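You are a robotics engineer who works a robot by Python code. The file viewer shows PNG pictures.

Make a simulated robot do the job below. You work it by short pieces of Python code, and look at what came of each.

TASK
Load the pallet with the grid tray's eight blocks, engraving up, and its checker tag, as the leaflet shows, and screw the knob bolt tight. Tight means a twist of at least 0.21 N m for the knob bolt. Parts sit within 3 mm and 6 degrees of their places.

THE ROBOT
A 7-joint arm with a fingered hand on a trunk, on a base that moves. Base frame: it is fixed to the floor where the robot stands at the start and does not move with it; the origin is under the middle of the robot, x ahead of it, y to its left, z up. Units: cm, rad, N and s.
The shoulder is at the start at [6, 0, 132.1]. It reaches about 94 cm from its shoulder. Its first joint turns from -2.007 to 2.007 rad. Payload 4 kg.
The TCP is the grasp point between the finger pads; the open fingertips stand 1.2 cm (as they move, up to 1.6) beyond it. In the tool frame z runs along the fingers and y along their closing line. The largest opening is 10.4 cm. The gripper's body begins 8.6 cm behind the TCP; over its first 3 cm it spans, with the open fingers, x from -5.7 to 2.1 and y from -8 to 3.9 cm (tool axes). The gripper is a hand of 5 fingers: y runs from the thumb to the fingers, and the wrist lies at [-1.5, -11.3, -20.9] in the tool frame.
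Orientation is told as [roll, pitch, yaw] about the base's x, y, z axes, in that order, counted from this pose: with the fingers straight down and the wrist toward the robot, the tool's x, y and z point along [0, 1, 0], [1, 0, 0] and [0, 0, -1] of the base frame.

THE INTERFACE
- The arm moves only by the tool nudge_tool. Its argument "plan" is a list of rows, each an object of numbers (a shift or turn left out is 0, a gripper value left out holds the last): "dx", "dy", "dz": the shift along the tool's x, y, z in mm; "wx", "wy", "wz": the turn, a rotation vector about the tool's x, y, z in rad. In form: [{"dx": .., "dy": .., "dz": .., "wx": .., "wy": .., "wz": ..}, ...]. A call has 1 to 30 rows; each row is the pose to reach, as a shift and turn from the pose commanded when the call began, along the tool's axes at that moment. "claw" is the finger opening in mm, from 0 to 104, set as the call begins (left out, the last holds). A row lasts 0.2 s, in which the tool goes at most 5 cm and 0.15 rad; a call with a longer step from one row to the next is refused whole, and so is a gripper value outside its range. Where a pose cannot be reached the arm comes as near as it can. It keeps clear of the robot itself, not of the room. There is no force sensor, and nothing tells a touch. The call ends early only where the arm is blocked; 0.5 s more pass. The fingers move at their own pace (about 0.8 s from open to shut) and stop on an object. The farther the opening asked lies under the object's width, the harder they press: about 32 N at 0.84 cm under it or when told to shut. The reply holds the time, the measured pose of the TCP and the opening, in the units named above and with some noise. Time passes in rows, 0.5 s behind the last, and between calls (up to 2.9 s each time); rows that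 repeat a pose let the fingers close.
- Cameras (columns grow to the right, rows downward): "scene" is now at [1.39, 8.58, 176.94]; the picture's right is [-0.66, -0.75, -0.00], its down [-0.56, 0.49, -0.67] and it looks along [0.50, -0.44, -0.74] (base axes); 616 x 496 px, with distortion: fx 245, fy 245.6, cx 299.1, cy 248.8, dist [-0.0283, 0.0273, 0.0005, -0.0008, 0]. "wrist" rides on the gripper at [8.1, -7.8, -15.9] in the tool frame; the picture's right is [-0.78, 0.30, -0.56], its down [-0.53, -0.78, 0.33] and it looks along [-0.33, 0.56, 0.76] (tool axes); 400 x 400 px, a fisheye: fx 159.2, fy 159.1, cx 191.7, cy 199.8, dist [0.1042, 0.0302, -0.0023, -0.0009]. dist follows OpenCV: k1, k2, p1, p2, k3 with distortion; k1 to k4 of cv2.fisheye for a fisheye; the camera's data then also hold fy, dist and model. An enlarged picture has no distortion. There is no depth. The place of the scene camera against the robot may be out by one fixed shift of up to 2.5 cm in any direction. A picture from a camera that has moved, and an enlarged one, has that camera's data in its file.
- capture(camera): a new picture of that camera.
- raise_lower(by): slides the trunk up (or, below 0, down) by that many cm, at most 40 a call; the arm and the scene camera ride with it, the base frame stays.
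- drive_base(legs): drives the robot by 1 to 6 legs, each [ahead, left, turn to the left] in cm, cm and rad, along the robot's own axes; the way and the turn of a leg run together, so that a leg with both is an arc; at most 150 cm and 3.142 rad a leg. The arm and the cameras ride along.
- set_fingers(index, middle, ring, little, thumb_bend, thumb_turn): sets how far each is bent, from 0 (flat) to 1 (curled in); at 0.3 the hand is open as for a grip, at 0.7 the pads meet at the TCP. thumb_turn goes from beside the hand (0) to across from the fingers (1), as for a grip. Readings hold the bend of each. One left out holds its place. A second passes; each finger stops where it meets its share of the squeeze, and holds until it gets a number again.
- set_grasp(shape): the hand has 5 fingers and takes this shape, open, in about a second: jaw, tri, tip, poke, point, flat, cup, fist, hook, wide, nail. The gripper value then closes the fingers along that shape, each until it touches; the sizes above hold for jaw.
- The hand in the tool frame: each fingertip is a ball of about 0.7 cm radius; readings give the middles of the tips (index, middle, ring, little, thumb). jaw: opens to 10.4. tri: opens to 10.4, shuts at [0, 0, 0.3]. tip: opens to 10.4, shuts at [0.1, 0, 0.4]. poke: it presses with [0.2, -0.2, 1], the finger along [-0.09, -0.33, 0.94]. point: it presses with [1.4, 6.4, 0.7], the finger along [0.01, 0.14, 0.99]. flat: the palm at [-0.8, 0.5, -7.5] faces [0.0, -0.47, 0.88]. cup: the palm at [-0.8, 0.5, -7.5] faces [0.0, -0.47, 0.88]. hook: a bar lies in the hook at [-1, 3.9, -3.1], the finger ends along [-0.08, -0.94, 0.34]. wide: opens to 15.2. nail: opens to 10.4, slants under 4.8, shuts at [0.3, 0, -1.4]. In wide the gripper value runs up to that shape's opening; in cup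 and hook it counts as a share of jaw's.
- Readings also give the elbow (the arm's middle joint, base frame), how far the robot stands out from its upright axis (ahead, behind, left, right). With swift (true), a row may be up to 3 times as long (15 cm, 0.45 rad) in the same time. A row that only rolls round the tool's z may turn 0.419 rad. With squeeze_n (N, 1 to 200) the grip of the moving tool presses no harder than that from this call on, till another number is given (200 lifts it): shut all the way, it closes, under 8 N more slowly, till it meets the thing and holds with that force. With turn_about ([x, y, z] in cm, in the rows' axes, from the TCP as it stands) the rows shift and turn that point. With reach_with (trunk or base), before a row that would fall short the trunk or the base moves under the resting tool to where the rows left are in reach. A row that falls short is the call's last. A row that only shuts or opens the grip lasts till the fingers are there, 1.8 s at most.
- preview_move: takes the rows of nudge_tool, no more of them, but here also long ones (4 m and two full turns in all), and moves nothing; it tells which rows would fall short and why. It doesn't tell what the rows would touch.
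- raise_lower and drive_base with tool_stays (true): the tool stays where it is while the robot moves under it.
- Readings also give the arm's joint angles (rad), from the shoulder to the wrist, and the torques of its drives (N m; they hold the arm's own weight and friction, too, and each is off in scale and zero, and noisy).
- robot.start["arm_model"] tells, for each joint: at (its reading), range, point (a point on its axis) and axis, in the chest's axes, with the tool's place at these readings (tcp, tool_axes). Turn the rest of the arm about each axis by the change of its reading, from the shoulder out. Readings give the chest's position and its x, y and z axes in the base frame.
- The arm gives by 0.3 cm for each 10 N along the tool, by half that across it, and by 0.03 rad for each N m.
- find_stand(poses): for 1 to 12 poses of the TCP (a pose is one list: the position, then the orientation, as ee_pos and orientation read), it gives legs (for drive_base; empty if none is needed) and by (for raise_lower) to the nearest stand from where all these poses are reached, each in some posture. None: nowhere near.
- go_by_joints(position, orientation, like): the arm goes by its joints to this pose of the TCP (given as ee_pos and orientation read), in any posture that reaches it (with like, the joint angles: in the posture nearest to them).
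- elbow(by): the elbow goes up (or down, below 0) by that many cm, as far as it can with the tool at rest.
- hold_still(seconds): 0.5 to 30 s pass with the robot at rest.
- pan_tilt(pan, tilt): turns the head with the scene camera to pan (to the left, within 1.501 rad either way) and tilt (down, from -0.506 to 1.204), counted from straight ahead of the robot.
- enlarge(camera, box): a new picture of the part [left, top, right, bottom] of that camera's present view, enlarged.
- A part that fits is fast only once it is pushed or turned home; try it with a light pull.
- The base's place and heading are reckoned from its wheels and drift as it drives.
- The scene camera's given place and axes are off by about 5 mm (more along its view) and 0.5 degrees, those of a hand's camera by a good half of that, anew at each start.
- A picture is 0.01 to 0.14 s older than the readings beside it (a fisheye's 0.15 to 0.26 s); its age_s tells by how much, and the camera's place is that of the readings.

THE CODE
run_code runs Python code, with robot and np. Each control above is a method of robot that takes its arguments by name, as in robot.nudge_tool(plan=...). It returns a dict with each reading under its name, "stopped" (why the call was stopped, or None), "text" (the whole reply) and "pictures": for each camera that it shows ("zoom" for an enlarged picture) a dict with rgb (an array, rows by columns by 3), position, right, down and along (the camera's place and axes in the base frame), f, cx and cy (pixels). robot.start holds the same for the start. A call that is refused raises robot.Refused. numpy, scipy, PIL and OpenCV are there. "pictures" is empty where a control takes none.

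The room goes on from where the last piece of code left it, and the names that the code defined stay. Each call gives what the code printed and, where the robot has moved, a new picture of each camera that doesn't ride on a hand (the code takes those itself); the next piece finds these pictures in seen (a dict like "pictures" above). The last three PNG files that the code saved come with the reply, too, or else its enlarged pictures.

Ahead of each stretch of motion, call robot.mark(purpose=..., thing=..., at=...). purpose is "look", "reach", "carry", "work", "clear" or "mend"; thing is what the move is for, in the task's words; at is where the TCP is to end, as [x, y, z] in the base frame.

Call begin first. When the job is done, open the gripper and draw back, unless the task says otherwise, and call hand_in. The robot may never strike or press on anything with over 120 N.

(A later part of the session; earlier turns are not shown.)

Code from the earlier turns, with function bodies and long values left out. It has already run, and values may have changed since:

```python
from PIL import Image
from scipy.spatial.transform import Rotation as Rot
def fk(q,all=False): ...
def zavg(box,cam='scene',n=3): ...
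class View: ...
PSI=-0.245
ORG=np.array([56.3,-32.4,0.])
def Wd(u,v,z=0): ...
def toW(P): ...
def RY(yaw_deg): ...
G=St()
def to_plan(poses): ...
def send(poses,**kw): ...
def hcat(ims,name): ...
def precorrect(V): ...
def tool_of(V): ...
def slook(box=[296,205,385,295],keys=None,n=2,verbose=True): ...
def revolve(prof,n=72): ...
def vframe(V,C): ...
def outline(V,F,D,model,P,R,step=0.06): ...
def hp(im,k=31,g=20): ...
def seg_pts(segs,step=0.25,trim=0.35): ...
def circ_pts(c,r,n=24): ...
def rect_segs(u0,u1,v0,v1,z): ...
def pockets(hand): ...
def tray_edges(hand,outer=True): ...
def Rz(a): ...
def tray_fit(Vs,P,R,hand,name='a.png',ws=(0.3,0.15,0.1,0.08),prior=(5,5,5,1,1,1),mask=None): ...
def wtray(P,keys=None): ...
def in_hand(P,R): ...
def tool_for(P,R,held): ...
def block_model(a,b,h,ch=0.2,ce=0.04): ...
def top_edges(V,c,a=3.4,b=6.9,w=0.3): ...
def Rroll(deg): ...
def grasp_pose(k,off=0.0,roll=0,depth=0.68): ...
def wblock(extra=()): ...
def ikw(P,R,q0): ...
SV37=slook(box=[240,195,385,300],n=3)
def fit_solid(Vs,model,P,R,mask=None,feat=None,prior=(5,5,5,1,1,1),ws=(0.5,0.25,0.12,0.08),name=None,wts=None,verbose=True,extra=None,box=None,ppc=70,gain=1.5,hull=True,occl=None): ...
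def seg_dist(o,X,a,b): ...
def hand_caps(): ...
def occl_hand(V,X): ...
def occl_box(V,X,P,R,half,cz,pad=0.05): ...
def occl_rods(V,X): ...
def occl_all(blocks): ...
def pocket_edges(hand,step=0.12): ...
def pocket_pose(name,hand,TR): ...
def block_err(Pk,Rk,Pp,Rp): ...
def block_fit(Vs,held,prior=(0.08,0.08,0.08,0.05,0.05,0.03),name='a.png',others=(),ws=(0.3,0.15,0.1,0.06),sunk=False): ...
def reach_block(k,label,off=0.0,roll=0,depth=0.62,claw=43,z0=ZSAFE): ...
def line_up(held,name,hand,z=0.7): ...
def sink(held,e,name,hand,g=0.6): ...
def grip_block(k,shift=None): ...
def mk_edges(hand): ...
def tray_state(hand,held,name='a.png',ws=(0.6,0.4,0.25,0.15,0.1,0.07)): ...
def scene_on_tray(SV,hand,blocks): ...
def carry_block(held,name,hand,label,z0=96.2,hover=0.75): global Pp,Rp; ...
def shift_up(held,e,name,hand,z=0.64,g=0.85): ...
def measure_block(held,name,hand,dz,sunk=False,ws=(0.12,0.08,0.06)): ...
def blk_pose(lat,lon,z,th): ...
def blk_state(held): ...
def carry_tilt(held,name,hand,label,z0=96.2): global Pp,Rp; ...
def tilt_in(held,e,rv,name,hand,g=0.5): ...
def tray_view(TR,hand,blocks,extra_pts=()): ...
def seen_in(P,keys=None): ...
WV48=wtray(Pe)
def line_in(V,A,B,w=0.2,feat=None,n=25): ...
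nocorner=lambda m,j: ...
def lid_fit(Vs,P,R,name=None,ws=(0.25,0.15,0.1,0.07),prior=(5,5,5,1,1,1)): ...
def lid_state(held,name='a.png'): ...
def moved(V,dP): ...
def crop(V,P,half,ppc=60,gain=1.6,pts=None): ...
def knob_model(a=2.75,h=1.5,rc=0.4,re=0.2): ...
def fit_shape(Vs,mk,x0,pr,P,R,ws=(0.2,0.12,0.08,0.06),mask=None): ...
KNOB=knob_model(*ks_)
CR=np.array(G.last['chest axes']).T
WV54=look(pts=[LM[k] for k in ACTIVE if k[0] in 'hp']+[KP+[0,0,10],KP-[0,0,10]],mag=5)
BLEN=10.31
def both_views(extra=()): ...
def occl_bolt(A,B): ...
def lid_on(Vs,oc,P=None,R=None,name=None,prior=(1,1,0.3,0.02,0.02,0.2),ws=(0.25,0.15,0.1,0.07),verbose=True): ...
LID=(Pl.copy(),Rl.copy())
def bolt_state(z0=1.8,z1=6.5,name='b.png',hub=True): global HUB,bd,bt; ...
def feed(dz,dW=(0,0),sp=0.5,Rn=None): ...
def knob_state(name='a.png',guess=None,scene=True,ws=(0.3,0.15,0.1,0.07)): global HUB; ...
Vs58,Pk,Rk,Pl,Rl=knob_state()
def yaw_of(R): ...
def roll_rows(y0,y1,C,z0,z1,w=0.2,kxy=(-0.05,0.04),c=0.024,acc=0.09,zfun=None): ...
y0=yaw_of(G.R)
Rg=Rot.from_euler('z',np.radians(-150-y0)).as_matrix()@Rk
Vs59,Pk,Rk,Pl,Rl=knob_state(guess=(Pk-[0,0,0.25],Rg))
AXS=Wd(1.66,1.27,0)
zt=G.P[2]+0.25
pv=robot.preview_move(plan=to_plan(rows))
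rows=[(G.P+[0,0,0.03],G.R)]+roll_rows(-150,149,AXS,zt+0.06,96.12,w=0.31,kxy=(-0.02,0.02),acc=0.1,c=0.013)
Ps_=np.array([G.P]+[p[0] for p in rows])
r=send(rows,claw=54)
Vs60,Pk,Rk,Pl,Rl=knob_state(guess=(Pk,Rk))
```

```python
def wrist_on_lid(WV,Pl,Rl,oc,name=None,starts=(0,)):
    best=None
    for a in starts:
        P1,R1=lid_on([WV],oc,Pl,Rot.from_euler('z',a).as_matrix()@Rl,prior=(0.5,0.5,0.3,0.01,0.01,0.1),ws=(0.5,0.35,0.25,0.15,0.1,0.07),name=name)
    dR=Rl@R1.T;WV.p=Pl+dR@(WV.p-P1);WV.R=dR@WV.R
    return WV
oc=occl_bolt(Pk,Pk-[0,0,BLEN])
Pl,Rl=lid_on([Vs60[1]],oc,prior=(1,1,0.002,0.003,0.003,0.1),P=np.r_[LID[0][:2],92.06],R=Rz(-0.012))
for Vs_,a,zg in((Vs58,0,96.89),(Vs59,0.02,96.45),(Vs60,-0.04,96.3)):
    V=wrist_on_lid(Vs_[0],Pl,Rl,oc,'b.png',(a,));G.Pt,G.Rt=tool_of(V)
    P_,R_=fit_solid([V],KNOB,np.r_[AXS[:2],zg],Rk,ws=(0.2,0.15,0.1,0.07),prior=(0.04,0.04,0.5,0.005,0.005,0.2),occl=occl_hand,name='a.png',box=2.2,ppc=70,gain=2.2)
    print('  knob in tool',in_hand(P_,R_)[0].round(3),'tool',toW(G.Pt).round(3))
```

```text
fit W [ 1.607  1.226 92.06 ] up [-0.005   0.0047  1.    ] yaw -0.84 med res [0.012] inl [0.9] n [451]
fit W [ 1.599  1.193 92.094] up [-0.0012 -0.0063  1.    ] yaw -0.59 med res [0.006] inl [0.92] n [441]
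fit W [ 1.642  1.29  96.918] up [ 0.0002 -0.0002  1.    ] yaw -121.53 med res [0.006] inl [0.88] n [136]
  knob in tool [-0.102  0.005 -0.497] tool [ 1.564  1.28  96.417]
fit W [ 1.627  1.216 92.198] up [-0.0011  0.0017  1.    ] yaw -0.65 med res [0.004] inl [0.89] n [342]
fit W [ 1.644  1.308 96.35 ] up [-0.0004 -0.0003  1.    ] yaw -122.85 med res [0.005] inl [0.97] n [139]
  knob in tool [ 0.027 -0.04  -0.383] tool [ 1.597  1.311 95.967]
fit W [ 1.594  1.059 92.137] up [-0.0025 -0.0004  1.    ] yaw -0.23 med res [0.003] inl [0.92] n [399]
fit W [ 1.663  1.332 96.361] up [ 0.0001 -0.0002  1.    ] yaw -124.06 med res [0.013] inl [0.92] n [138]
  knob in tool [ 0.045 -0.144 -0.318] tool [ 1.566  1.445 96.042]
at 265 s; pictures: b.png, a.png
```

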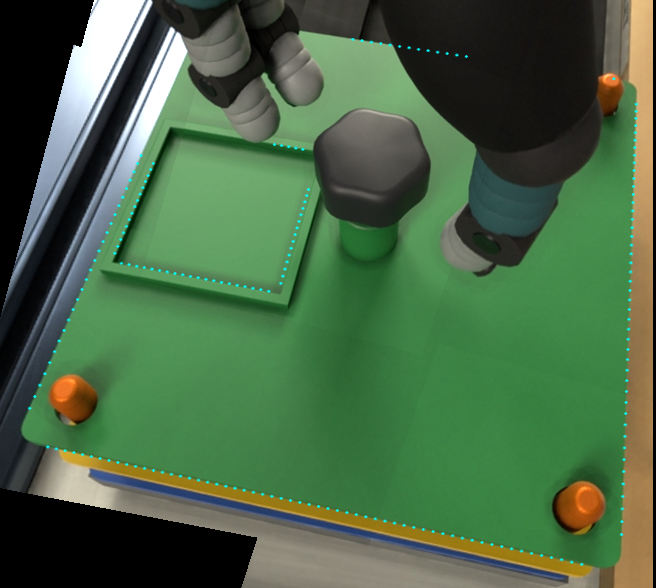

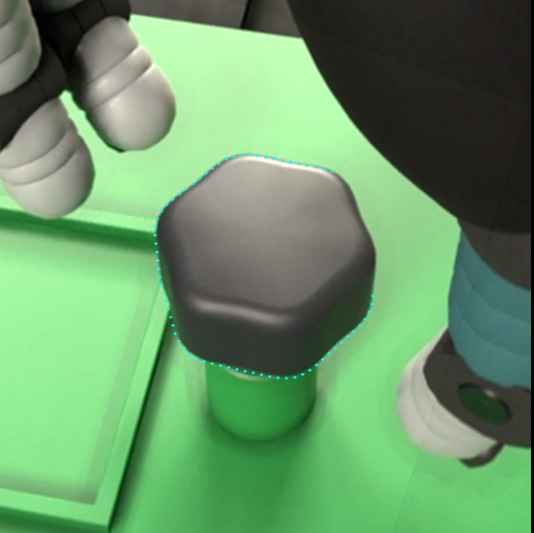

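```python
HUBM=revolve([(0.905,0),(0.905,1.9)])
def gap_of(V,Pk,Rk,name='a.png',verbose=False):
    """uses the wrist view as mounted (knob near the TCP)"""
    G.Pt,G.Rt=tool_of(V)
    P_,R_=fit_solid([V],KNOB,Pk,Rk,ws=(0.3,0.2,0.12,0.07),prior=(0.15,0.15,0.5,0.003,0.003,0.2),occl=occl_hand,verbose=verbose)
    oc=lambda V,X: occl_hand(V,X)|(seg_dist(V.p,X,P_-[0,0,0.3],P_-[0,0,1.1])<1.65)
    Ph,_=fit_solid([V],HUBM,np.r_[P_[:2],92.07],np.eye(3),ws=(0.3,0.15,0.1,0.06),prior=(0.015,0.015,1,1e-4,1e-4,1e-4),occl=oc,verbose=verbose)
    pts=np.vstack([outline(V,*vframe(V,P_),KNOB,P_,R_,step=0.12)[0]@R_.T+P_,revolve([(0.905,0)],40)+Ph])
    hcat([crop(V,P_-[0,0,1.5],(2.8,2.8),ppc=90,gain=2.0,pts=pts)],name)
    print('knob',toW(P_).round(3),'yaw %.1f'%np.degrees(np.arctan2(R_[1,0],R_[0,0])-PSI),'in tool',in_hand(P_,R_)[0].round(3),'hub foot',toW(Ph).round(3),'gap %.3f'%(P_[2]-Ph[2]-3.37))
    return P_,R_,P_[2]-Ph[2]-3.37
for Vs_,zg,nm in((Vs58,96.89,'a.png'),(Vs59,96.4,'b.png'),(Vs60,96.35,'c.png')):
    V=Vs_[0];precorrect(V);gap_of(V,np.r_[AXS[:2],zg],Rk,nm)
```

```text
knob [ 1.734  1.146 96.937] yaw -120.0 in tool [-0.123  0.069 -0.432] hub foot [ 1.738  1.141 92.004] gap 1.564
knob [ 1.831  1.115 96.393] yaw -122.3 in tool [-0.029  0.021 -0.274] hub foot [ 1.826  1.1   92.052] gap 0.971
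knob [ 1.693  1.17  96.225] yaw -123.2 in tool [-0.043 -0.059 -0.158] hub foot [ 1.673  1.166 91.779] gap 1.076
at 265 s; pictures: a.png, b.png, c.png
```

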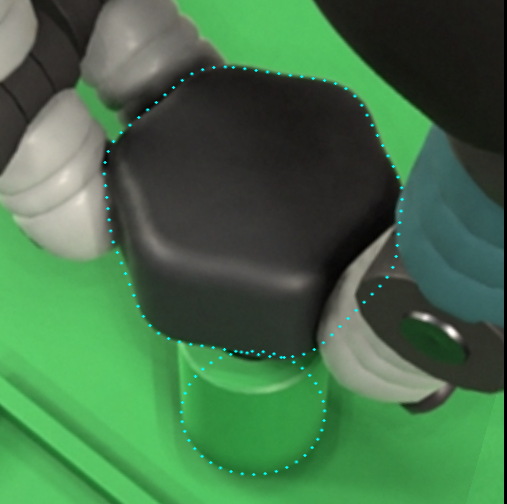

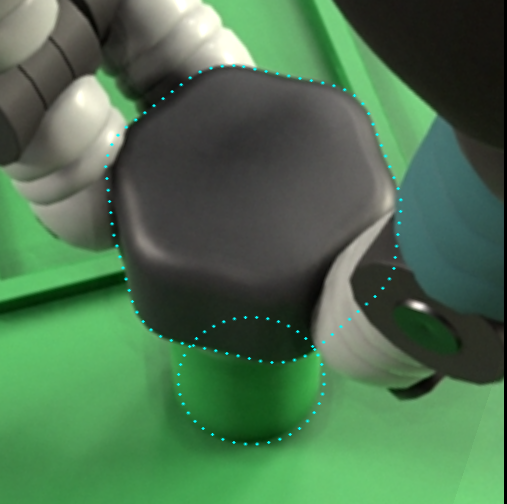

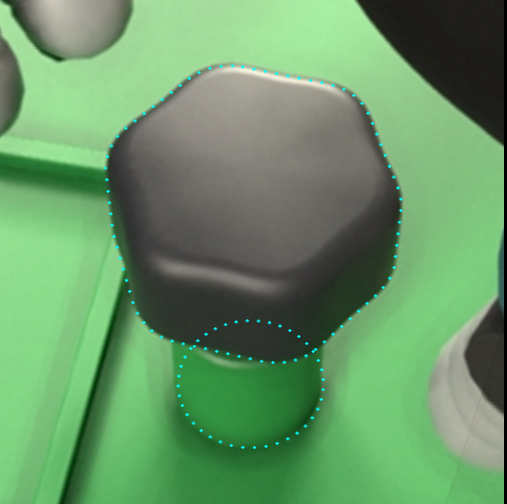

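```python
G.off=Wd(-0.1,0.2,0.25)-ORG;AXS=Wd(1.66,1.27,0)
def stroke(y0,y1,z0,z1,sq=12,w=0.21):
    R1=RY(y0);P1=np.r_[AXS[:2],z0]-R1@np.array([-0.02,0.02,0])-G.off
    rows=[(P1,R1),(P1,R1)]+roll_rows(y0,y1,AXS,z0,z1,kxy=(-0.02,0.02),w=w,c=0.022)
    pv=robot.preview_move(plan=to_plan(rows));assert 'every row' in pv['text'] and len(rows)<=30,(len(rows),pv['text'])
    robot.mark(purpose='work',thing='screw the knob bolt',at=(rows[-1][0]+G.off).round(1).tolist())
    r=send(rows,claw=0,squeeze_n=sq);print(len(rows),r['joint torques']);return r
def knob_now(zg,Rg,name='a.png'):
    V=View('wrist',[zavg([150,195,230,275],'wrist',3)]);precorrect(V);G.KV=V
    return gap_of(V,np.r_[AXS[:2],zg],Rg,name)
r=stroke(147.5,-152.5,95.98,95.7)
Pk,Rk,gp=knob_now(96.1,Rk)
SV61=slook(box=[270,190,385,300],verbose=False);Pl,Rl=lid_on([SV61],occl_bolt(Pk,Pk-[0,0,BLEN]),prior=(1,1,0.002,0.003,0.003,0.1),P=np.r_[LID[0][:2],92.06],R=Rz(-0.012),name='b.png')
```

```text
Traceback (most recent call last):
  File "code155", line 11, in <module>
    r=stroke(147.5,-152.5,95.98,95.7)
  File "code155", line 5, in stroke
    pv=robot.preview_move(plan=to_plan(rows));assert 'every row' in pv['text'] and len(rows)<=30,(len(rows),pv['text'])
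                                                     ^^^^^^^^^^^^^^^^^^^^^^^^^^^^^^^^^^^^^^^^^^^
AssertionError: (29, 'would fall short: row 18, 19, 20, 21, 22, 23, 24, 25, 26, 27, 28, 29 (row 18: joint 6, 7 at its end (1 is at the shoulder); short by 0.1 cm and 2.182 rad; another posture of the arm reaches the last pose; with reach_with the robot looks for a place from which the rows are in reach)\nfingertips at the last pose, as now bent (base frame): [[55.1, -33.3, 95.2], [54.8, -31.6, 95.2], [58.3, -29.0, 101.1], [58.3, -27.9, 101.8], [61.7, -30.8, 95.3]]')
at 265 s; pictures: scene
```

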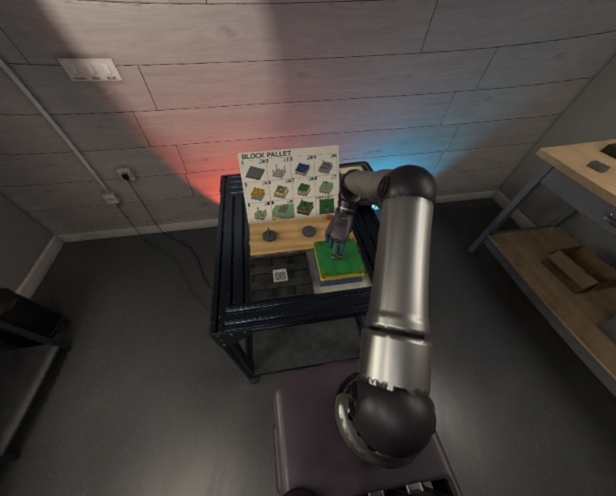

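```python
def to_plan(poses):
    pl=[];prev=np.zeros(3)
    for P,R in poses:
        d=G.R.T@(P-G.P)*10;w=Rot.from_matrix(G.R.T@R).as_rotvec();n=np.linalg.norm(w)
        if n>1e-6:
            alt=w*(n-2*np.pi)/n
            if np.linalg.norm(alt-prev)<np.linalg.norm(w-prev): w=alt
        prev=w
        pl.append(dict(zip(['dx','dy','dz','wx','wy','wz'],[round(float(x),5) for x in np.r_[d,w]])))
    return pl
rows=roll_rows(147.5,-152.5,AXS,95.98,95.7,kxy=(-0.02,0.02),w=0.21,c=0.022)
print(robot.preview_move(plan=to_plan(rows))['text'],[p['wz'] for p in to_plan(rows)],G.last["joints allow a turn about the tool's z of"])
```

```text
every row is in reach
fingertips at the last pose, as now bent (base frame): [[55.1, -33.3, 95.2], [54.8, -31.6, 95.2], [58.3, -29.0, 101.1], [58.3, -27.9, 101.8], [61.7, -30.8, 95.3]] [0.09962, 0.26073, 0.46796, 0.67521, 0.88247, 1.08973, 1.29699, 1.50425, 1.71151, 1.91877, 2.12603, 2.33329, 2.54054, 2.7478, 2.95506, 3.16232, 3.36958, 3.57684, 3.7841, 3.99136, 4.19862, 4.40587, 4.61313, 4.82039, 5.02762, 5.18873, 5.26217] [6.283, -0.873]
at 265 s; pictures: scene
```

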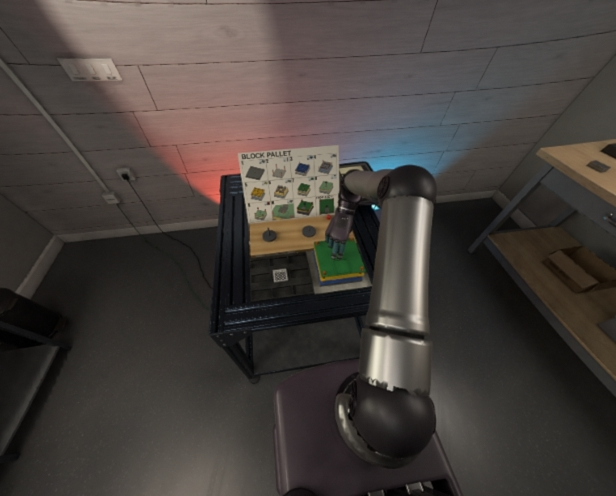

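```python
r=stroke(147.5,-152.5,95.98,95.7)
Pk,Rk,gp=knob_now(96.1,Rk)
SV61=slook(box=[270,190,385,300],verbose=False);Pl,Rl=lid_on([SV61],occl_bolt(Pk,Pk-[0,0,BLEN]),prior=(1,1,0.002,0.003,0.003,0.1),P=np.r_[LID[0][:2],92.06],R=Rz(-0.012),name='b.png')
```

```text
t 271.9 W [ 1.64  1.16 95.67] read-cmd(W) [-0.15  0.1   0.22] rot [ 0.002  0.005 -0.005] w 2.15 stopped None
  tips [[0.89, 1.63, 0.47], [-0.92, 1.64, 0.24], [-0.06, -2.0, 0.33]] q [0.496, 1.314, 0.958, 1.15, 2.086, -1.801, -0.023] chest z 122.08
29 [-1.38, -18.32, 4.1, -2.32, 0.64, -1.1, -0.05]
knob [ 1.626  1.131 96.253] yaw -99.6 in tool [ 0.015  0.034 -0.481] hub foot [ 1.623  1.121 91.988] gap 0.895
fit W [ 1.61   1.225 92.06 ] up [-0.0055  0.0055  1.    ] yaw -0.86 med res [0.012] inl [0.9] n [448]
at 272 s; pictures: scene, a.png, b.png
```

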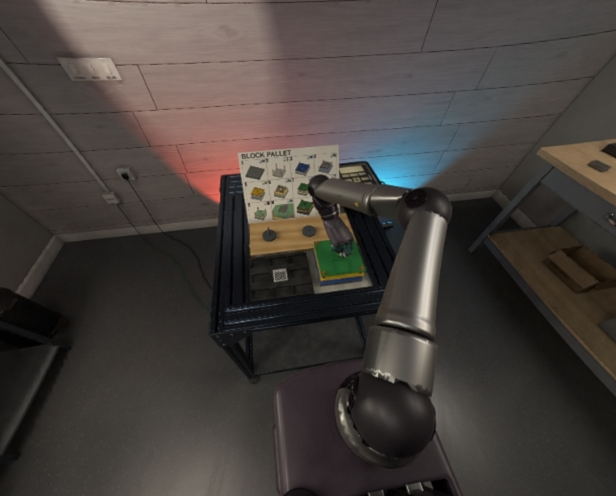

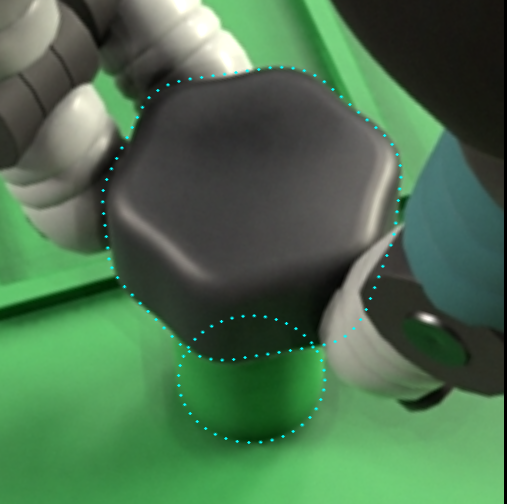

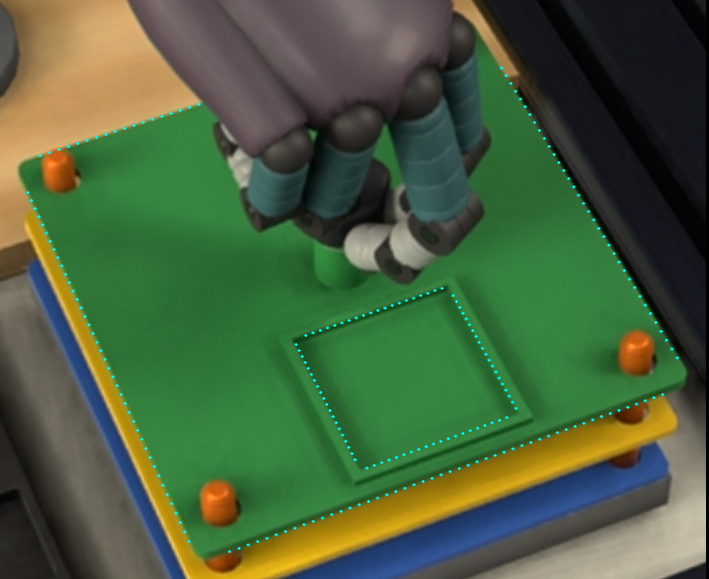

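```python
def kyaw(R): return np.degrees(np.arctan2(R[1,0],R[0,0])-PSI)
def back(Rk,ztcp,want=150,claw=50,w=0.34):
    y0=yaw_of(G.R);y0=(y0+270)%360-270
    f=kyaw(Rk)+30;y1=f+60*np.round((want-f)/60)
    rows=[(G.P+[0,0,0.03],G.R)]+roll_rows(y0,y1,AXS,G.P[2]+0.25+0.05,ztcp,w=w,kxy=(-0.02,0.02),acc=0.1,c=0.011)
    pv=robot.preview_move(plan=to_plan(rows));assert 'every row' in pv['text'],pv['text']
    robot.mark(purpose='reach',thing='knob bolt, a fresh grip for the next turn',at=(rows[-1][0]+G.off).round(1).tolist())
    r=send(rows,claw=claw);return y1
def stroke(y0,y1,z0,z1,sq=12,w=0.22):
    rows=[(G.P,G.R)]+roll_rows(y0,y1,AXS,z0,z1,kxy=(-0.02,0.02),w=w,c=0.022)
    pv=robot.preview_move(plan=to_plan(rows));assert 'every row' in pv['text'] and len(rows)<=30,(len(rows),pv['text'])
    robot.mark(purpose='work',thing='screw the knob bolt',at=(rows[-1][0]+G.off).round(1).tolist())
    r=send(rows,claw=0,squeeze_n=sq);print(len(rows),r['joint torques']);return r
def pallet_now(name=None):
    SV=slook(box=[290,210,385,300],verbose=False);G.SV=SV
    return lid_on([SV],occl_bolt(Pk,Pk-[0,0,BLEN]),prior=(1,1,0.002,0.003,0.003,0.1),P=np.r_[LID[0][:2],92.06],R=LID[1],name=name)
LID=(Pl,Rl)
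y1=back(Rk,95.85);print(y1)
Pk,Rk,gp=knob_now(96.25,Rk,'a.png')
r=stroke(y1,y1-300,95.85,95.73)
Pk,Rk,gp=knob_now(96.15,Rk,'b.png');LID=pallet_now()
```

```text
t 277.5 W [ 1.65  1.24 95.89] read-cmd(W) [-0.13  0.19  0.29] rot [ 0.005 -0.    -0.003] w 5.03 stopped None
  tips [[0.8, 3.17, 0.4], [-0.93, 3.14, 0.33], [0.01, -3.26, 0.32]] q [0.298, 1.178, 0.316, 1.002, -0.232, 1.644, -2.988] chest z 122.24
170.38741993384218
knob [ 1.774  1.136 96.297] yaw -94.4 in tool [-0.058 -0.005 -0.38 ] hub foot [ 1.759  1.127 92.024] gap 0.903
t 284.4 W [ 1.65  1.14 95.71] read-cmd(W) [-0.14  0.07  0.23] rot [0.001 0.002 0.   ] w 2.2 stopped None
  tips [[0.99, 1.73, 0.4], [-0.88, 1.75, 0.31], [0.05, -2.0, 0.31]] q [0.51, 1.272, 0.974, 1.314, 1.885, -1.733, -0.26] chest z 122.07
27 [-0.83, -17.91, 4.91, -4.1, -0.24, -0.44, 0.09]
knob [ 1.767  1.12  96.06 ] yaw -90.6 in tool [ 0.076  0.064 -0.329] hub foot [ 1.768  1.117 91.87 ] gap 0.820
fit W [ 1.578  1.232 92.06 ] up [-0.0082  0.0082  0.9999] yaw -0.89 med res [0.011] inl [0.93] n [441]
at 284 s; pictures: scene, a.png, b.png
```

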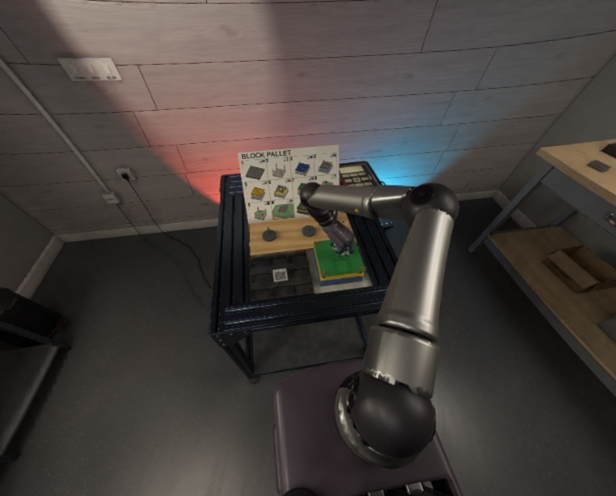

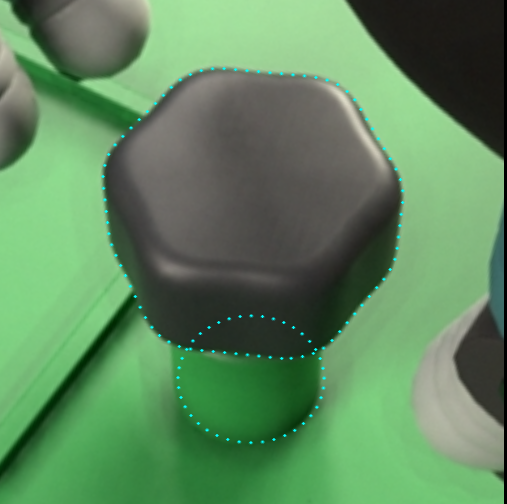

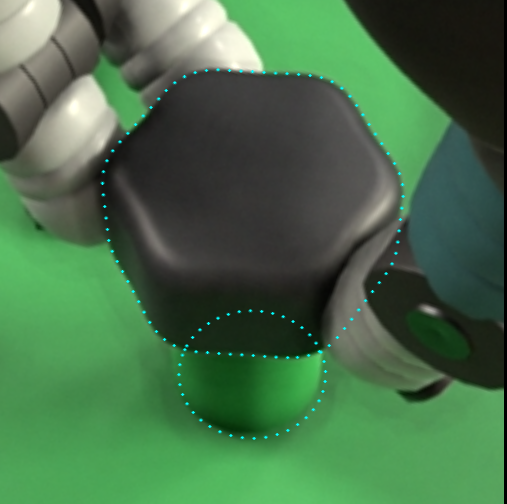

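```python
def back(Rk,ztcp,lo=101,claw=50,w=0.36):
    y0=yaw_of(G.R);y0=(y0+270)%360-270
    f=kyaw(Rk)+30;y1=lo+(f-lo)%60
    rows=[(G.P+[0,0,0.03],G.R)]+roll_rows(y0,y1,AXS,G.P[2]+0.25+0.05,ztcp,w=w,kxy=(-0.02,0.02),acc=0.11,c=0.009)
    pv=robot.preview_move(plan=to_plan(rows));assert 'every row' in pv['text'],pv['text']
    robot.mark(purpose='reach',thing='knob bolt, a fresh grip for the next turn',at=(rows[-1][0]+G.off).round(1).tolist())
    r=send(rows,claw=claw);return y1
GAP=0.80;LOG=[]
def cycle(turn=None,sq=12,w=0.24):
    global Pk,Rk,gp,LID,GAP
    zt=92.07+3.37+GAP-0.42
    y1=back(Rk,zt);Pk,Rk,g1=knob_now(zt+0.42,Rk,'a.png');k1=kyaw(Rk)
    turn=turn or min(300+(y1<125)*25,y1+175)
    r=stroke(y1,y1-turn,zt,zt-turn/360*0.125,sq=sq,w=w)
    Rk=Rot.from_euler('z',-np.radians(turn)).as_matrix()@Rk
    Pk,Rk,g2=knob_now(zt+0.32,Rk,'b.png');lag=(kyaw(Rk)-(k1-turn)+30)%60-30
    L0=LID;LID=pallet_now();dy=kyaw(LID[1])-kyaw(L0[1]);GAP-=(turn-lag)/360*0.125
    LOG.append((y1,turn,g1,g2,lag,dy,GAP));print('== start %.0f turn %.0f gaps %.3f %.3f lag %.1f pallet turned %.2f  expected gap %.3f'%LOG[-1])
    return abs(dy)<1 and abs(lag)<20
for i in range(3):
    if not cycle(): break
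```

```text
t 289.6 W [ 1.63  1.19 95.72] read-cmd(W) [-0.12  0.15  0.15] rot [ 0.    -0.001  0.001] w 5.03 stopped None
  tips [[0.84, 3.18, 0.49], [-0.92, 3.13, 0.33], [-0.01, -3.32, 0.24]] q [0.429, 1.103, 0.234, 1.143, 0.234, 1.388, -2.459] chest z 122.12
knob [ 1.689  1.301 96.145] yaw -91.0 in tool [-0.047 -0.    -0.295] hub foot [ 1.677  1.304 91.874] gap 0.900
t 296.1 W [ 1.59  1.08 95.8 ] read-cmd(W) [-0.2   0.03  0.33] rot [-0.002  0.003  0.001] w 2.26 stopped None
  tips [[0.91, 1.61, 0.36], [-0.9, 1.65, 0.36], [0.04, -2.0, 0.29]] q [0.527, 1.37, 0.997, 1.033, 2.227, -1.834, 0.255] chest z 122.17
25 [-0.73, -21.12, 5.25, -4.62, 0.03, -0.32, 0.06]
knob [ 1.755  1.194 96.05 ] yaw -20.5 in tool [-0.012  0.068 -0.274] hub foot [ 1.749  1.186 92.006] gap 0.674
fit W [ 1.594  1.248 92.06 ] up [-0.009   0.0089  0.9999] yaw -0.84 med res [0.011] inl [0.92] n [453]
== start 119 turn 294 gaps 0.900 0.674 lag 4.9 pallet turned 0.05  expected gap 0.699
t 301.6 W [ 1.59  1.18 95.56] read-cmd(W) [-0.17  0.14  0.09] rot [ 0.003  0.    -0.002] w 4.98 stopped None
  tips [[0.91, 3.21, 0.45], [-0.95, 3.2, 0.39], [0.02, -3.28, 0.27]] q [0.422, 1.14, 0.283, 1.087, 0.12, 1.464, -2.539] chest z 122.32
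knob [ 1.725  1.248 95.807] yaw -20.5 in tool [-0.135 -0.056 -0.268] hub foot [ 1.709  1.249 91.643] gap 0.794
t 308.0 W [ 1.68  1.11 95.6 ] read-cmd(W) [-0.1   0.06  0.23] rot [0.002 0.002 0.003] w 2.02 stopped None
  tips [[0.98, 1.65, 0.43], [-0.85, 1.68, 0.47], [0.0, -2.15, 0.28]] q [0.524, 1.367, 0.997, 1.056, 2.19, -1.833, 0.197] chest z 122.32
25 [-1.37, -20.04, 5.39, -4.16, 0.12, 0.0, 0.01]
knob [ 1.721  1.177 95.863] yaw 41.5 in tool [-0.005 -0.044 -0.326] hub foot [ 1.717  1.171 91.97 ] gap 0.523
fit W [ 1.591  1.226 92.06 ] up [-0.009   0.0092  0.9999] yaw -0.85 med res [0.012] inl [0.94] n [450]
== start 130 turn 300 gaps 0.794 0.523 lag 1.9 pallet turned -0.01  expected gap 0.596
t 313.6 W [ 1.65  1.14 95.63] read-cmd(W) [-0.11  0.1   0.26] rot [ 0.    -0.001  0.001] w 5.04 stopped None
  tips [[0.93, 3.25, 0.48], [-0.71, 3.23, 0.4], [0.0, -3.4, 0.3]] q [0.401, 1.138, 0.257, 1.079, 0.126, 1.478, -2.571] chest z 122.13
knob [ 1.676  1.249 95.776] yaw 41.1 in tool [-0.108  0.014 -0.215] hub foot [ 1.665  1.25  91.725] gap 0.681
t 320.4 W [ 1.63  1.32 95.62] read-cmd(W) [-0.16  0.27  0.36] rot [-0.001  0.004  0.012] w 2.0 stopped None
  tips [[0.82, 1.68, 0.44], [-0.88, 1.49, 0.39], [-0.35, -2.04, 0.32]] q [0.52, 1.372, 1.007, 1.063, 2.161, -1.84, 0.173] chest z 122.34
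25 [0.84, -19.47, 3.87, -5.21, -0.74, -0.08, 0.3]
knob [ 1.774  1.219 95.947] yaw 114.7 in tool [ 0.163 -0.    -0.236] hub foot [ 1.769  1.212 92.097] gap 0.480
fit W [ 1.587  1.248 92.06 ] up [-0.0089  0.0093  0.9999] yaw -1.08 med res [0.011] inl [0.94] n [453]
== start 131 turn 300 gaps 0.681 0.480 lag 13.6 pallet turned -0.23  expected gap 0.497
at 320 s; pictures: scene, a.png, b.png
```

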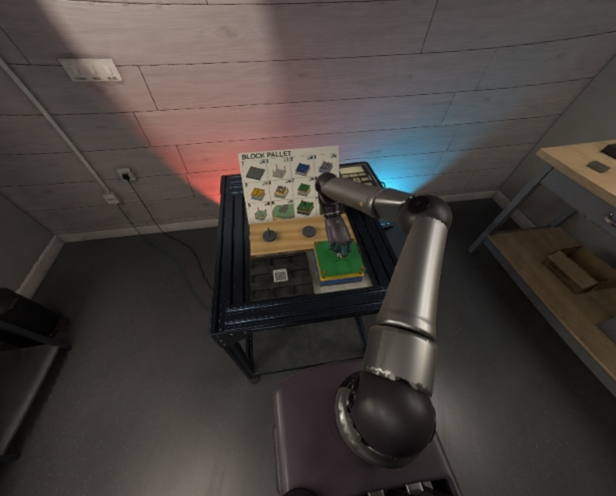

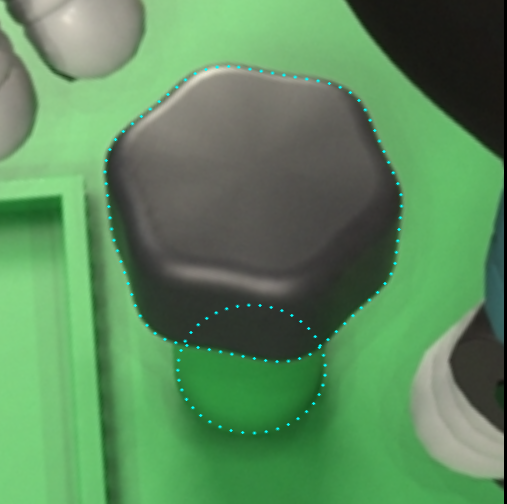

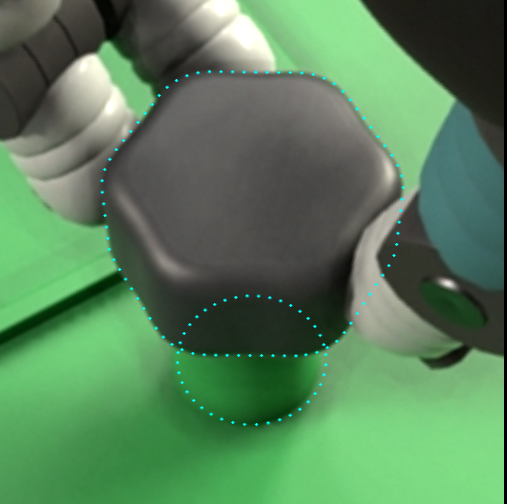

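```python
def jac(q):
    p,R=fk(q);J=np.zeros((6,7))
    for i in range(7):
        dq=np.zeros(7);dq[i]=1e-5;p2,R2=fk(q+dq);J[:3,i]=CR@(p2-p)/1e-5/100;J[3:,i]=CR@Rot.from_matrix(R2@R.T).as_rotvec()/1e-5
    return J
ends=[l[2] for l in G.log[-12:] if l[2]['width']<3 and l[2]['joint angles'][5]<-1.5]
for e in ends: print(e['time'],e['joint angles'],e['joint torques'],e['fingertips'][4],e['orientation'])
e1,e0=ends[-1],ends[-2];J=jac(np.array(e1['joint angles']));sg=np.array([0.5,1.0,0.5,0.5,0.15,0.15,0.05])
for e0 in ends[-3:-1]:
    dt=np.array(e1['joint torques'])-np.array(e0['joint torques']);A_=J.T/sg[:,None];w_=np.linalg.lstsq(A_,dt/sg,rcond=None)[0];print('wrench the hand exerts',w_.round(2),'+-',np.sqrt(np.diag(np.linalg.inv(A_.T@A_))).round(2),'res',(J.T@w_-dt).round(2))
print(J.round(2))
V=WV54;w=V.raw
hcat([crop(WV48,Wd(26.9,-4.7,95.0),(2.2,2.0),ppc=110,gain=3.5),crop(SV37,Wd(26.9,-4.7,95.0),(2.2,2.0),ppc=110,gain=3.0)],'a.png')
z=zavg([318,170,342,200],'scene',4);Image.fromarray(np.clip(z['rgb']*1.3,0,255).astype(np.uint8)).save('b.png')
```

```text
259.5 [0.499, 1.302, 0.96, 1.171, 2.066, -1.794, -0.047] [-1.36, -18.74, 4.33, -3.06, 0.72, -1.82, -0.08] [0.05, -1.94, 0.22] [-0.002, -0.001, -2.864]
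271.9 [0.496, 1.314, 0.958, 1.15, 2.086, -1.801, -0.023] [-1.38, -18.32, 4.1, -2.32, 0.64, -1.1, -0.05] [-0.06, -2.0, 0.33] [-0.003, -0.004, -2.912]
284.4 [0.51, 1.272, 0.974, 1.314, 1.885, -1.733, -0.26] [-0.83, -17.91, 4.91, -4.1, -0.24, -0.44, 0.09] [0.05, -2.0, 0.31] [-0.002, -0.001, -2.507]
296.1 [0.527, 1.37, 0.997, 1.033, 2.227, -1.834, 0.255] [-0.73, -21.12, 5.25, -4.62, 0.03, -0.32, 0.06] [0.04, -2.0, 0.29] [0.002, -0.003, 2.985]
308.0 [0.524, 1.367, 0.997, 1.056, 2.19, -1.833, 0.197] [-1.37, -20.04, 5.39, -4.16, 0.12, 0.0, 0.01] [0.0, -2.15, 0.28] [-0.002, -0.002, 3.066]
320.4 [0.52, 1.372, 1.007, 1.063, 2.161, -1.84, 0.173] [0.84, -19.47, 3.87, -5.21, -0.74, -0.08, 0.3] [-0.35, -2.04, 0.32] [0.001, -0.004, 3.109]
wrench the hand exerts [ 0.45 -3.15 -3.82 -0.07  0.19 -0.16] +- [3.26 1.04 1.55 0.23 0.81 0.17] res [-0.07 -0.45 -0.24 -0.    0.02  0.01 -0.  ]
wrench the hand exerts [ 0.32 -4.37 -2.02  0.07  0.26 -0.25] +- [3.26 1.04 1.55 0.23 0.81 0.17] res [-0.04 -0.25 -0.14 -0.    0.01  0.01 -0.  ]
[[-0.2  -0.19  0.22 -0.2  -0.03  0.21 -0.01]
 [-0.45  0.18  0.28  0.26  0.23  0.03 -0.03]
 [ 0.   -0.47  0.17 -0.09  0.01 -0.11  0.01]
 [-0.    0.69  0.71  0.25  0.92  0.1  -0.61]
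 [-0.    0.72 -0.68  0.5   0.14 -0.99  0.02]
 [-1.   -0.    0.2   0.83 -0.36 -0.11 -0.8 ]]
at 320 s; pictures: a.png, b.png
```

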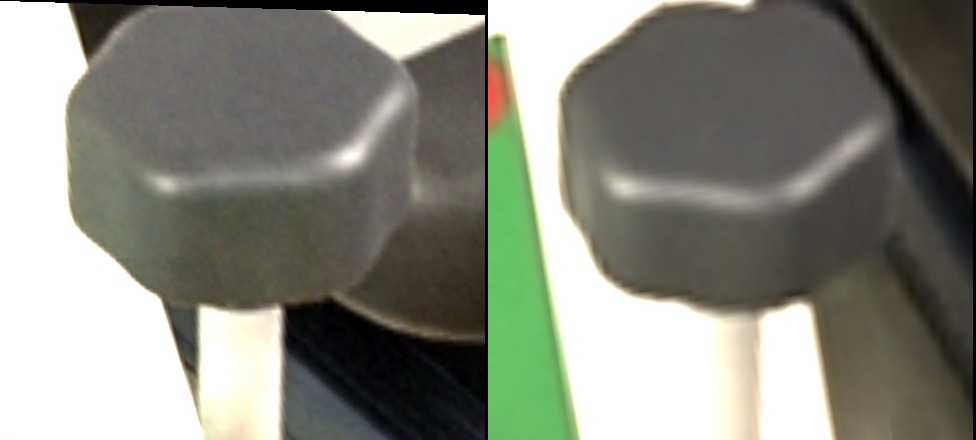

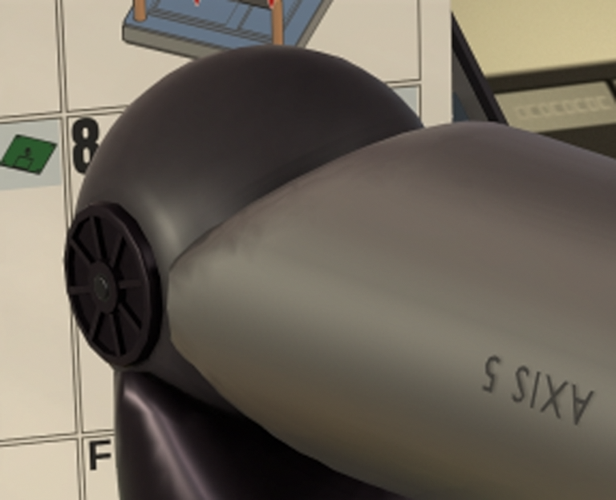

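```python
print(robot.capture(camera='wrist').keys(),robot.preview_move(plan=[{'wz':0.3}]).keys(),robot.capture(camera='wrist')['text'])
print(G.last["joints allow a turn about the tool's z of"],G.last['bend'])
# zero-load torque of the last joint over the log (hand upright), to see its noise
for l in G.log[-22:]:
    e=l[2];print(e['time'],round(yaw_of(l[1])),e['width'],e['joint torques'],e['fingertips'][4])
```

```text
dict_keys(['stopped', 'text', 'taken', 'pictures']) dict_keys(['stopped', 'text', 'every row is in reach', 'fingertips at the last pose, as now bent (base frame)', 'pictures']) taken
[3.142, -6.283] [0.63, 0.64, 1.0, 1.0, 0.62, 1.0]
231.0 50 0.84 [-0.73, -18.5, 3.3, -5.72, 0.13, 0.43, 0.04] [0.08, -1.31, 0.29]
232.1 52 0.84 [-0.92, -18.02, 3.66, -5.86, 0.03, 0.44, 0.07] [0.08, -1.31, 0.29]
233.9 53 0.84 [-0.42, -17.43, 3.84, -5.74, 0.08, 0.28, 0.01] [0.08, -1.31, 0.29]
239.1 -30 4.12 [-0.45, -23.43, -4.16, -6.94, -0.53, -0.85, -0.01] [0.05, -2.94, 0.27]
242.7 -30 2.25 [-1.0, -23.93, -4.16, -7.76, -0.53, -0.78, 0.05] [-0.06, -1.96, 0.28]
247.1 90 2.19 [-0.99, -18.49, 1.55, -7.18, 0.31, 0.53, 0.04] [-0.06, -1.96, 0.28]
248.3 90 2.19 [-0.36, -18.8, 1.72, -6.82, 0.37, 0.47, 0.01] [-0.06, -1.96, 0.28]
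249.4 90 2.2 [-0.13, -18.09, 1.31, -7.56, 0.24, 0.52, 0.0] [0.11, -2.02, 0.34]
250.8 90 2.21 [-0.13, -19.02, 1.78, -6.6, 0.35, 0.54, 0.07] [0.11, -2.02, 0.34]
252.5 90 2.22 [-0.55, -18.46, 1.65, -7.03, 0.2, 0.62, 0.07] [0.11, -2.02, 0.34]
254.0 90 2.22 [-0.58, -19.19, 1.69, -6.35, 0.22, 0.58, 0.07] [0.03, -1.98, 0.31]
259.5 -150 2.07 [-1.36, -18.74, 4.33, -3.06, 0.72, -1.82, -0.08] [0.05, -1.94, 0.22]
265.4 149 5.4 [-1.14, -21.19, 1.02, -7.13, -0.2, 0.99, 0.05] [-0.01, -3.51, 0.23]
271.9 -152 2.15 [-1.38, -18.32, 4.1, -2.32, 0.64, -1.1, -0.05] [-0.06, -2.0, 0.33]
277.5 170 5.03 [-1.26, -21.67, 1.14, -6.54, -0.4, 1.0, 0.02] [0.01, -3.26, 0.32]
284.4 -130 2.2 [-0.83, -17.91, 4.91, -4.1, -0.24, -0.44, 0.09] [0.05, -2.0, 0.31]
289.6 119 5.03 [-0.49, -20.11, 1.19, -6.81, -0.02, 0.8, 0.03] [-0.01, -3.32, 0.24]
296.1 185 2.26 [-0.73, -21.12, 5.25, -4.62, 0.03, -0.32, 0.06] [0.04, -2.0, 0.29]
301.6 130 4.98 [-0.96, -20.54, 1.76, -6.85, -0.02, 0.94, 0.0] [0.02, -3.28, 0.27]
308.0 190 2.02 [-1.37, -20.04, 5.39, -4.16, 0.12, 0.0, 0.01] [0.0, -2.15, 0.28]
313.6 131 5.04 [-0.96, -20.64, 1.4, -7.08, -0.08, 0.96, 0.02] [0.0, -3.4, 0.3]
320.4 191 2.0 [0.84, -19.47, 3.87, -5.21, -0.74, -0.08, 0.3] [-0.35, -2.04, 0.32]
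at 320 s; pictures: scene
```

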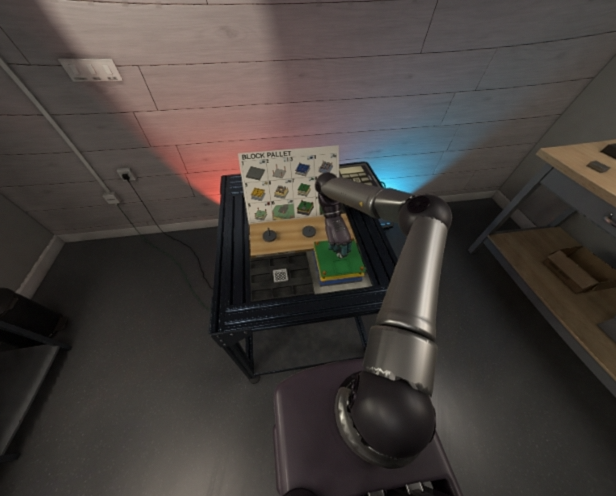

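```python
IDLE=np.array([-1.0,-20.4,5.3,-4.4,0.07,-0.16,0.03])
def wrench(r):
    J=jac(np.array(r['joint angles']));dt=np.array(r['joint torques'])-IDLE;sg=np.array([0.35,0.7,0.35,0.4,0.1,0.15,0.03])
    A_=np.vstack([J.T/sg[:,None],np.eye(6)[3:5]/0.08]);b_=np.r_[dt/sg,0,0];w_=np.linalg.lstsq(A_,b_,rcond=None)[0]
    print('hand exerts F',w_[:3].round(1),'M',w_[3:].round(2),'+- Mz %.2f'%np.sqrt(np.linalg.inv(A_.T@A_)[5,5]));return w_
wrench(G.last)
def snug(deg,sq,dz=0.0,dW=(0,0),n=4):
    y0=yaw_of(G.R);P0_=G.P.copy();dP=Wd(dW[0],dW[1],-dz)-ORG
    rows=[(P0_,G.R)]+[(P0_+dP*min(1,2*(k+1)/n),RY(y0-deg*(k+1)/n)) for k in range(n)]
    robot.mark(purpose='work',thing='tighten the knob bolt',at=(rows[-1][0]+G.off).round(1).tolist())
    r=send(rows,claw=0,squeeze_n=sq);print(r['joint torques'],r['bend']);wrench(r);return r
k0=kyaw(Rk)
r=snug(14,30,dz=0.08,dW=(0,0.08))
Pk,Rk,gp=knob_now(95.9,Rot.from_euler('z',-np.radians(7)).as_matrix()@Rk,'a.png');print('knob turned',k0-kyaw(Rk));LID=pallet_now('b.png')
```

```text
hand exerts F [-0.4 -3.6 -2.5] M [-0.01  0.01 -0.19] +- Mz 0.06
t 321.9 W [ 1.56  1.35 95.7 ] read-cmd(W) [-0.22  0.21  0.52] rot [0.001 0.006 0.013] w 1.55 stopped None
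  tips [[0.63, 1.48, 0.4], [-0.42, 1.5, 0.4], [-0.4, -1.97, 0.32]] q [0.546, 1.391, 1.021, 1.016, 2.264, -1.833, 0.353] chest z 122.33
[0.05, -19.58, 3.9, -5.19, -0.4, 0.01, 0.29] [0.64, 0.63, 1.0, 1.0, 0.62, 1.0]
hand exerts F [-0.3 -2.1 -2.5] M [-0.01  0.01 -0.26] +- Mz 0.06
knob [ 1.597  1.122 95.852] yaw 114.3 in tool [ 0.255 -0.15  -0.218] hub foot [ 1.589  1.115 91.987] gap 0.495
knob turned 0.44705535709505284
fit W [ 1.584  1.246 92.06 ] up [-0.009   0.0096  0.9999] yaw -1.06 med res [0.011] inl [0.94] n [449]
at 322 s; pictures: scene, a.png, b.png
```

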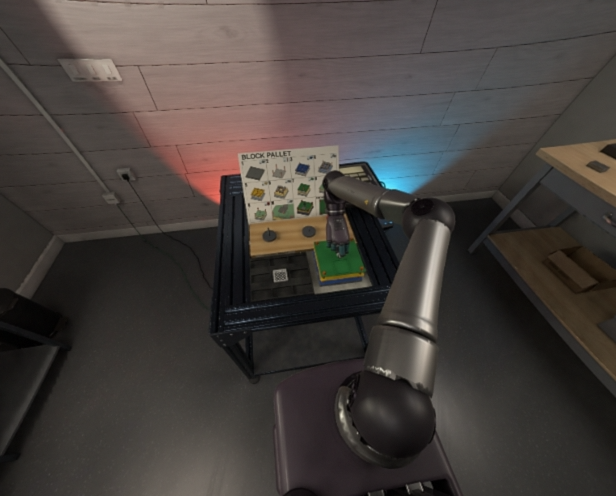

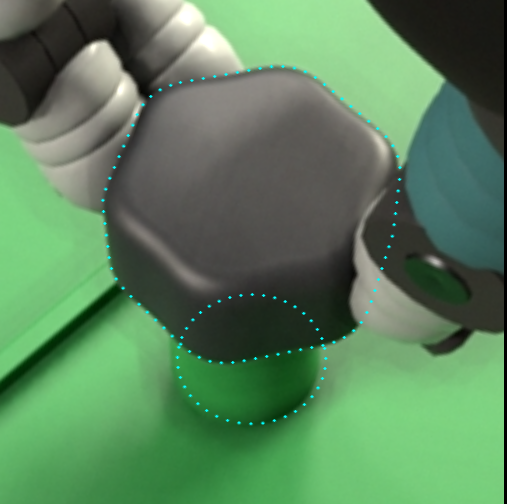

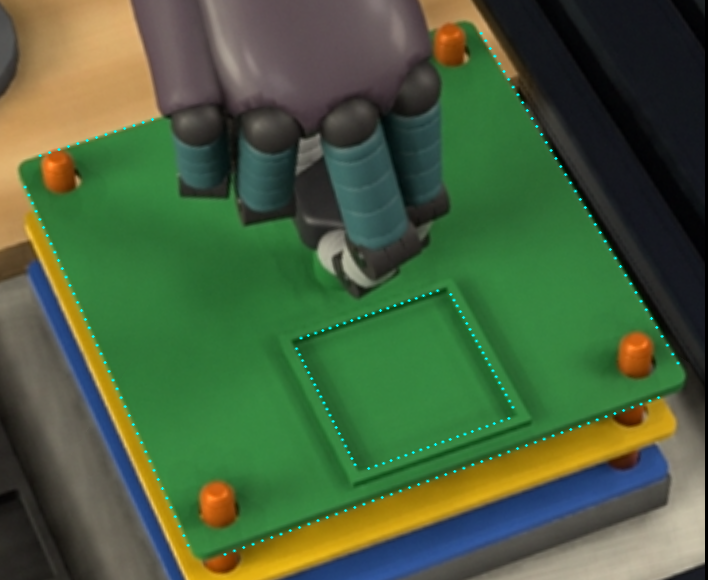

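```python
k0=kyaw(Rk)
r=snug(13,32,dz=0.1,dW=(0,0))
Pk,Rk,gp=knob_now(95.9,Rot.from_euler('z',-np.radians(3)).as_matrix()@Rk,'a.png');print('knob turned',k0-kyaw(Rk));LID=pallet_now('b.png')
```

```text
t 323.4 W [ 1.75  1.86 95.48] read-cmd(W) [-0.03  0.73  0.4 ] rot [ 0.011 -0.001  0.015] w 1.4 stopped None
  tips [[0.73, 1.67, 0.38], [-0.91, 1.03, 0.31], [-0.11, -1.82, 0.28]] q [0.581, 1.403, 1.037, 0.995, 2.358, -1.794, 0.52] chest z 122.27
[4.39, -18.82, 0.52, -4.56, -1.96, -1.37, 0.64] [0.63, 0.69, 1.0, 1.0, 0.62, 1.0]
hand exerts F [-7.9 -7.8 -4.7] M [-0.02 -0.   -0.28] +- Mz 0.06
knob [ 1.708  1.453 95.79 ] yaw 107.7 in tool [ 0.453  0.004 -0.107] hub foot [ 1.699  1.448 91.879] gap 0.542
knob turned 6.631285251696795
fit W [ 1.594  1.278 92.06 ] up [-0.0088  0.0095  0.9999] yaw -1.07 med res [0.011] inl [0.93] n [451]
at 323 s; pictures: scene, a.png, b.png
```

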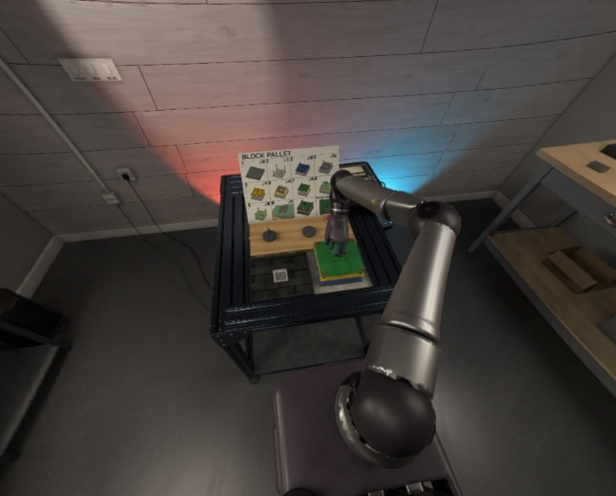

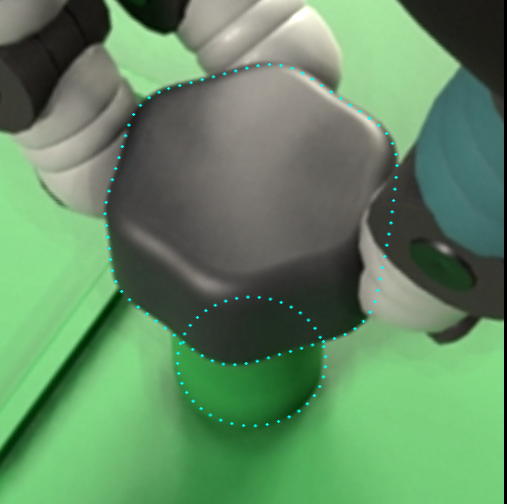

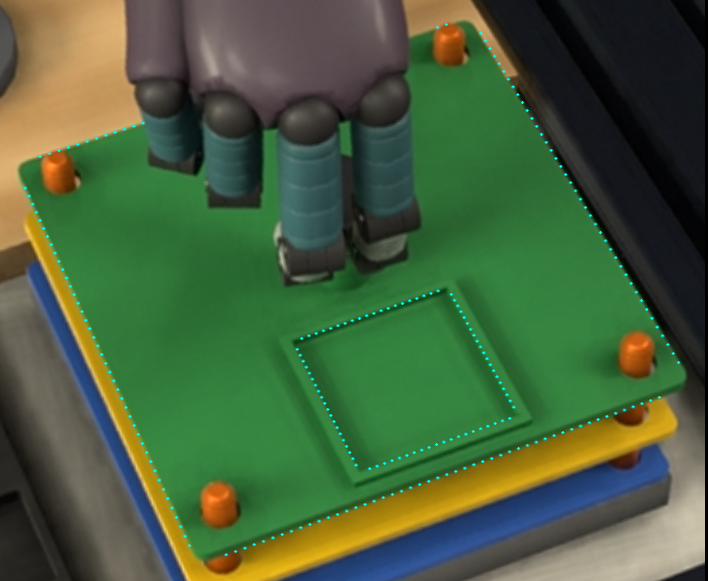

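```python
f=kyaw(Rk)+30;y1=0+(f+8)%60;y0=yaw_of(G.R);y0=(y0+270)%360-270;print(y0,y1)
G.off=Wd(-0.1,0.2,0.25)-ORG;AXS=Wd(1.65,1.27,0)
rows=roll_rows(y0,y1,AXS,95.5,95.47,w=0.33,kxy=(-0.02,0.02),acc=0.1,c=0.009)
n=len(rows);rows=[(P+R@np.array([0.5,0,0])*(k+1)/n,R) for k,(P,R) in enumerate(rows)]
rows=[(G.P+[0,0,0.02],G.R),(G.P+[0,0,0.05],G.R)]+rows
pv=robot.preview_move(plan=to_plan(rows));assert 'every row' in pv['text'],pv['text']
robot.mark(purpose='reach',thing='knob bolt, a fresh grip for the last twist',at=(rows[-1][0]+G.off).round(1).tolist())
r=send(rows,claw=48,squeeze_n=24);print(r['joint torques'],r['bend'])
Pk,Rk,gp=knob_now(95.9,Rk,'a.png');LID=pallet_now('b.png')
```

```text
-195.54456456831838 25.650784332263584
t 328.3 W [ 1.31  1.68 95.55] read-cmd(W) [-0.19  0.15  0.33] rot [-0.     0.001 -0.006] w 4.85 stopped None
  tips [[0.93, 3.13, 0.37], [-0.76, 3.04, 0.27], [-0.04, -3.36, 0.33]] q [0.689, 0.834, 0.429, 1.852, 1.154, 0.199, -2.012] chest z 122.11
[-0.85, -16.31, 1.8, -5.5, -0.39, 0.57, 0.11] [0.52, 0.52, 0.95, 0.96, 0.51, 1.0]
knob [ 1.912  1.11  95.956] yaw 108.5 in tool [-0.619  0.192 -0.403] hub foot [ 1.906  1.095 92.026] gap 0.561
fit W [ 1.584  1.224 92.06 ] up [-0.0084  0.0107  0.9999] yaw -1.11 med res [0.01] inl [0.95] n [420]
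at 328 s; pictures: scene, a.png, b.png
```

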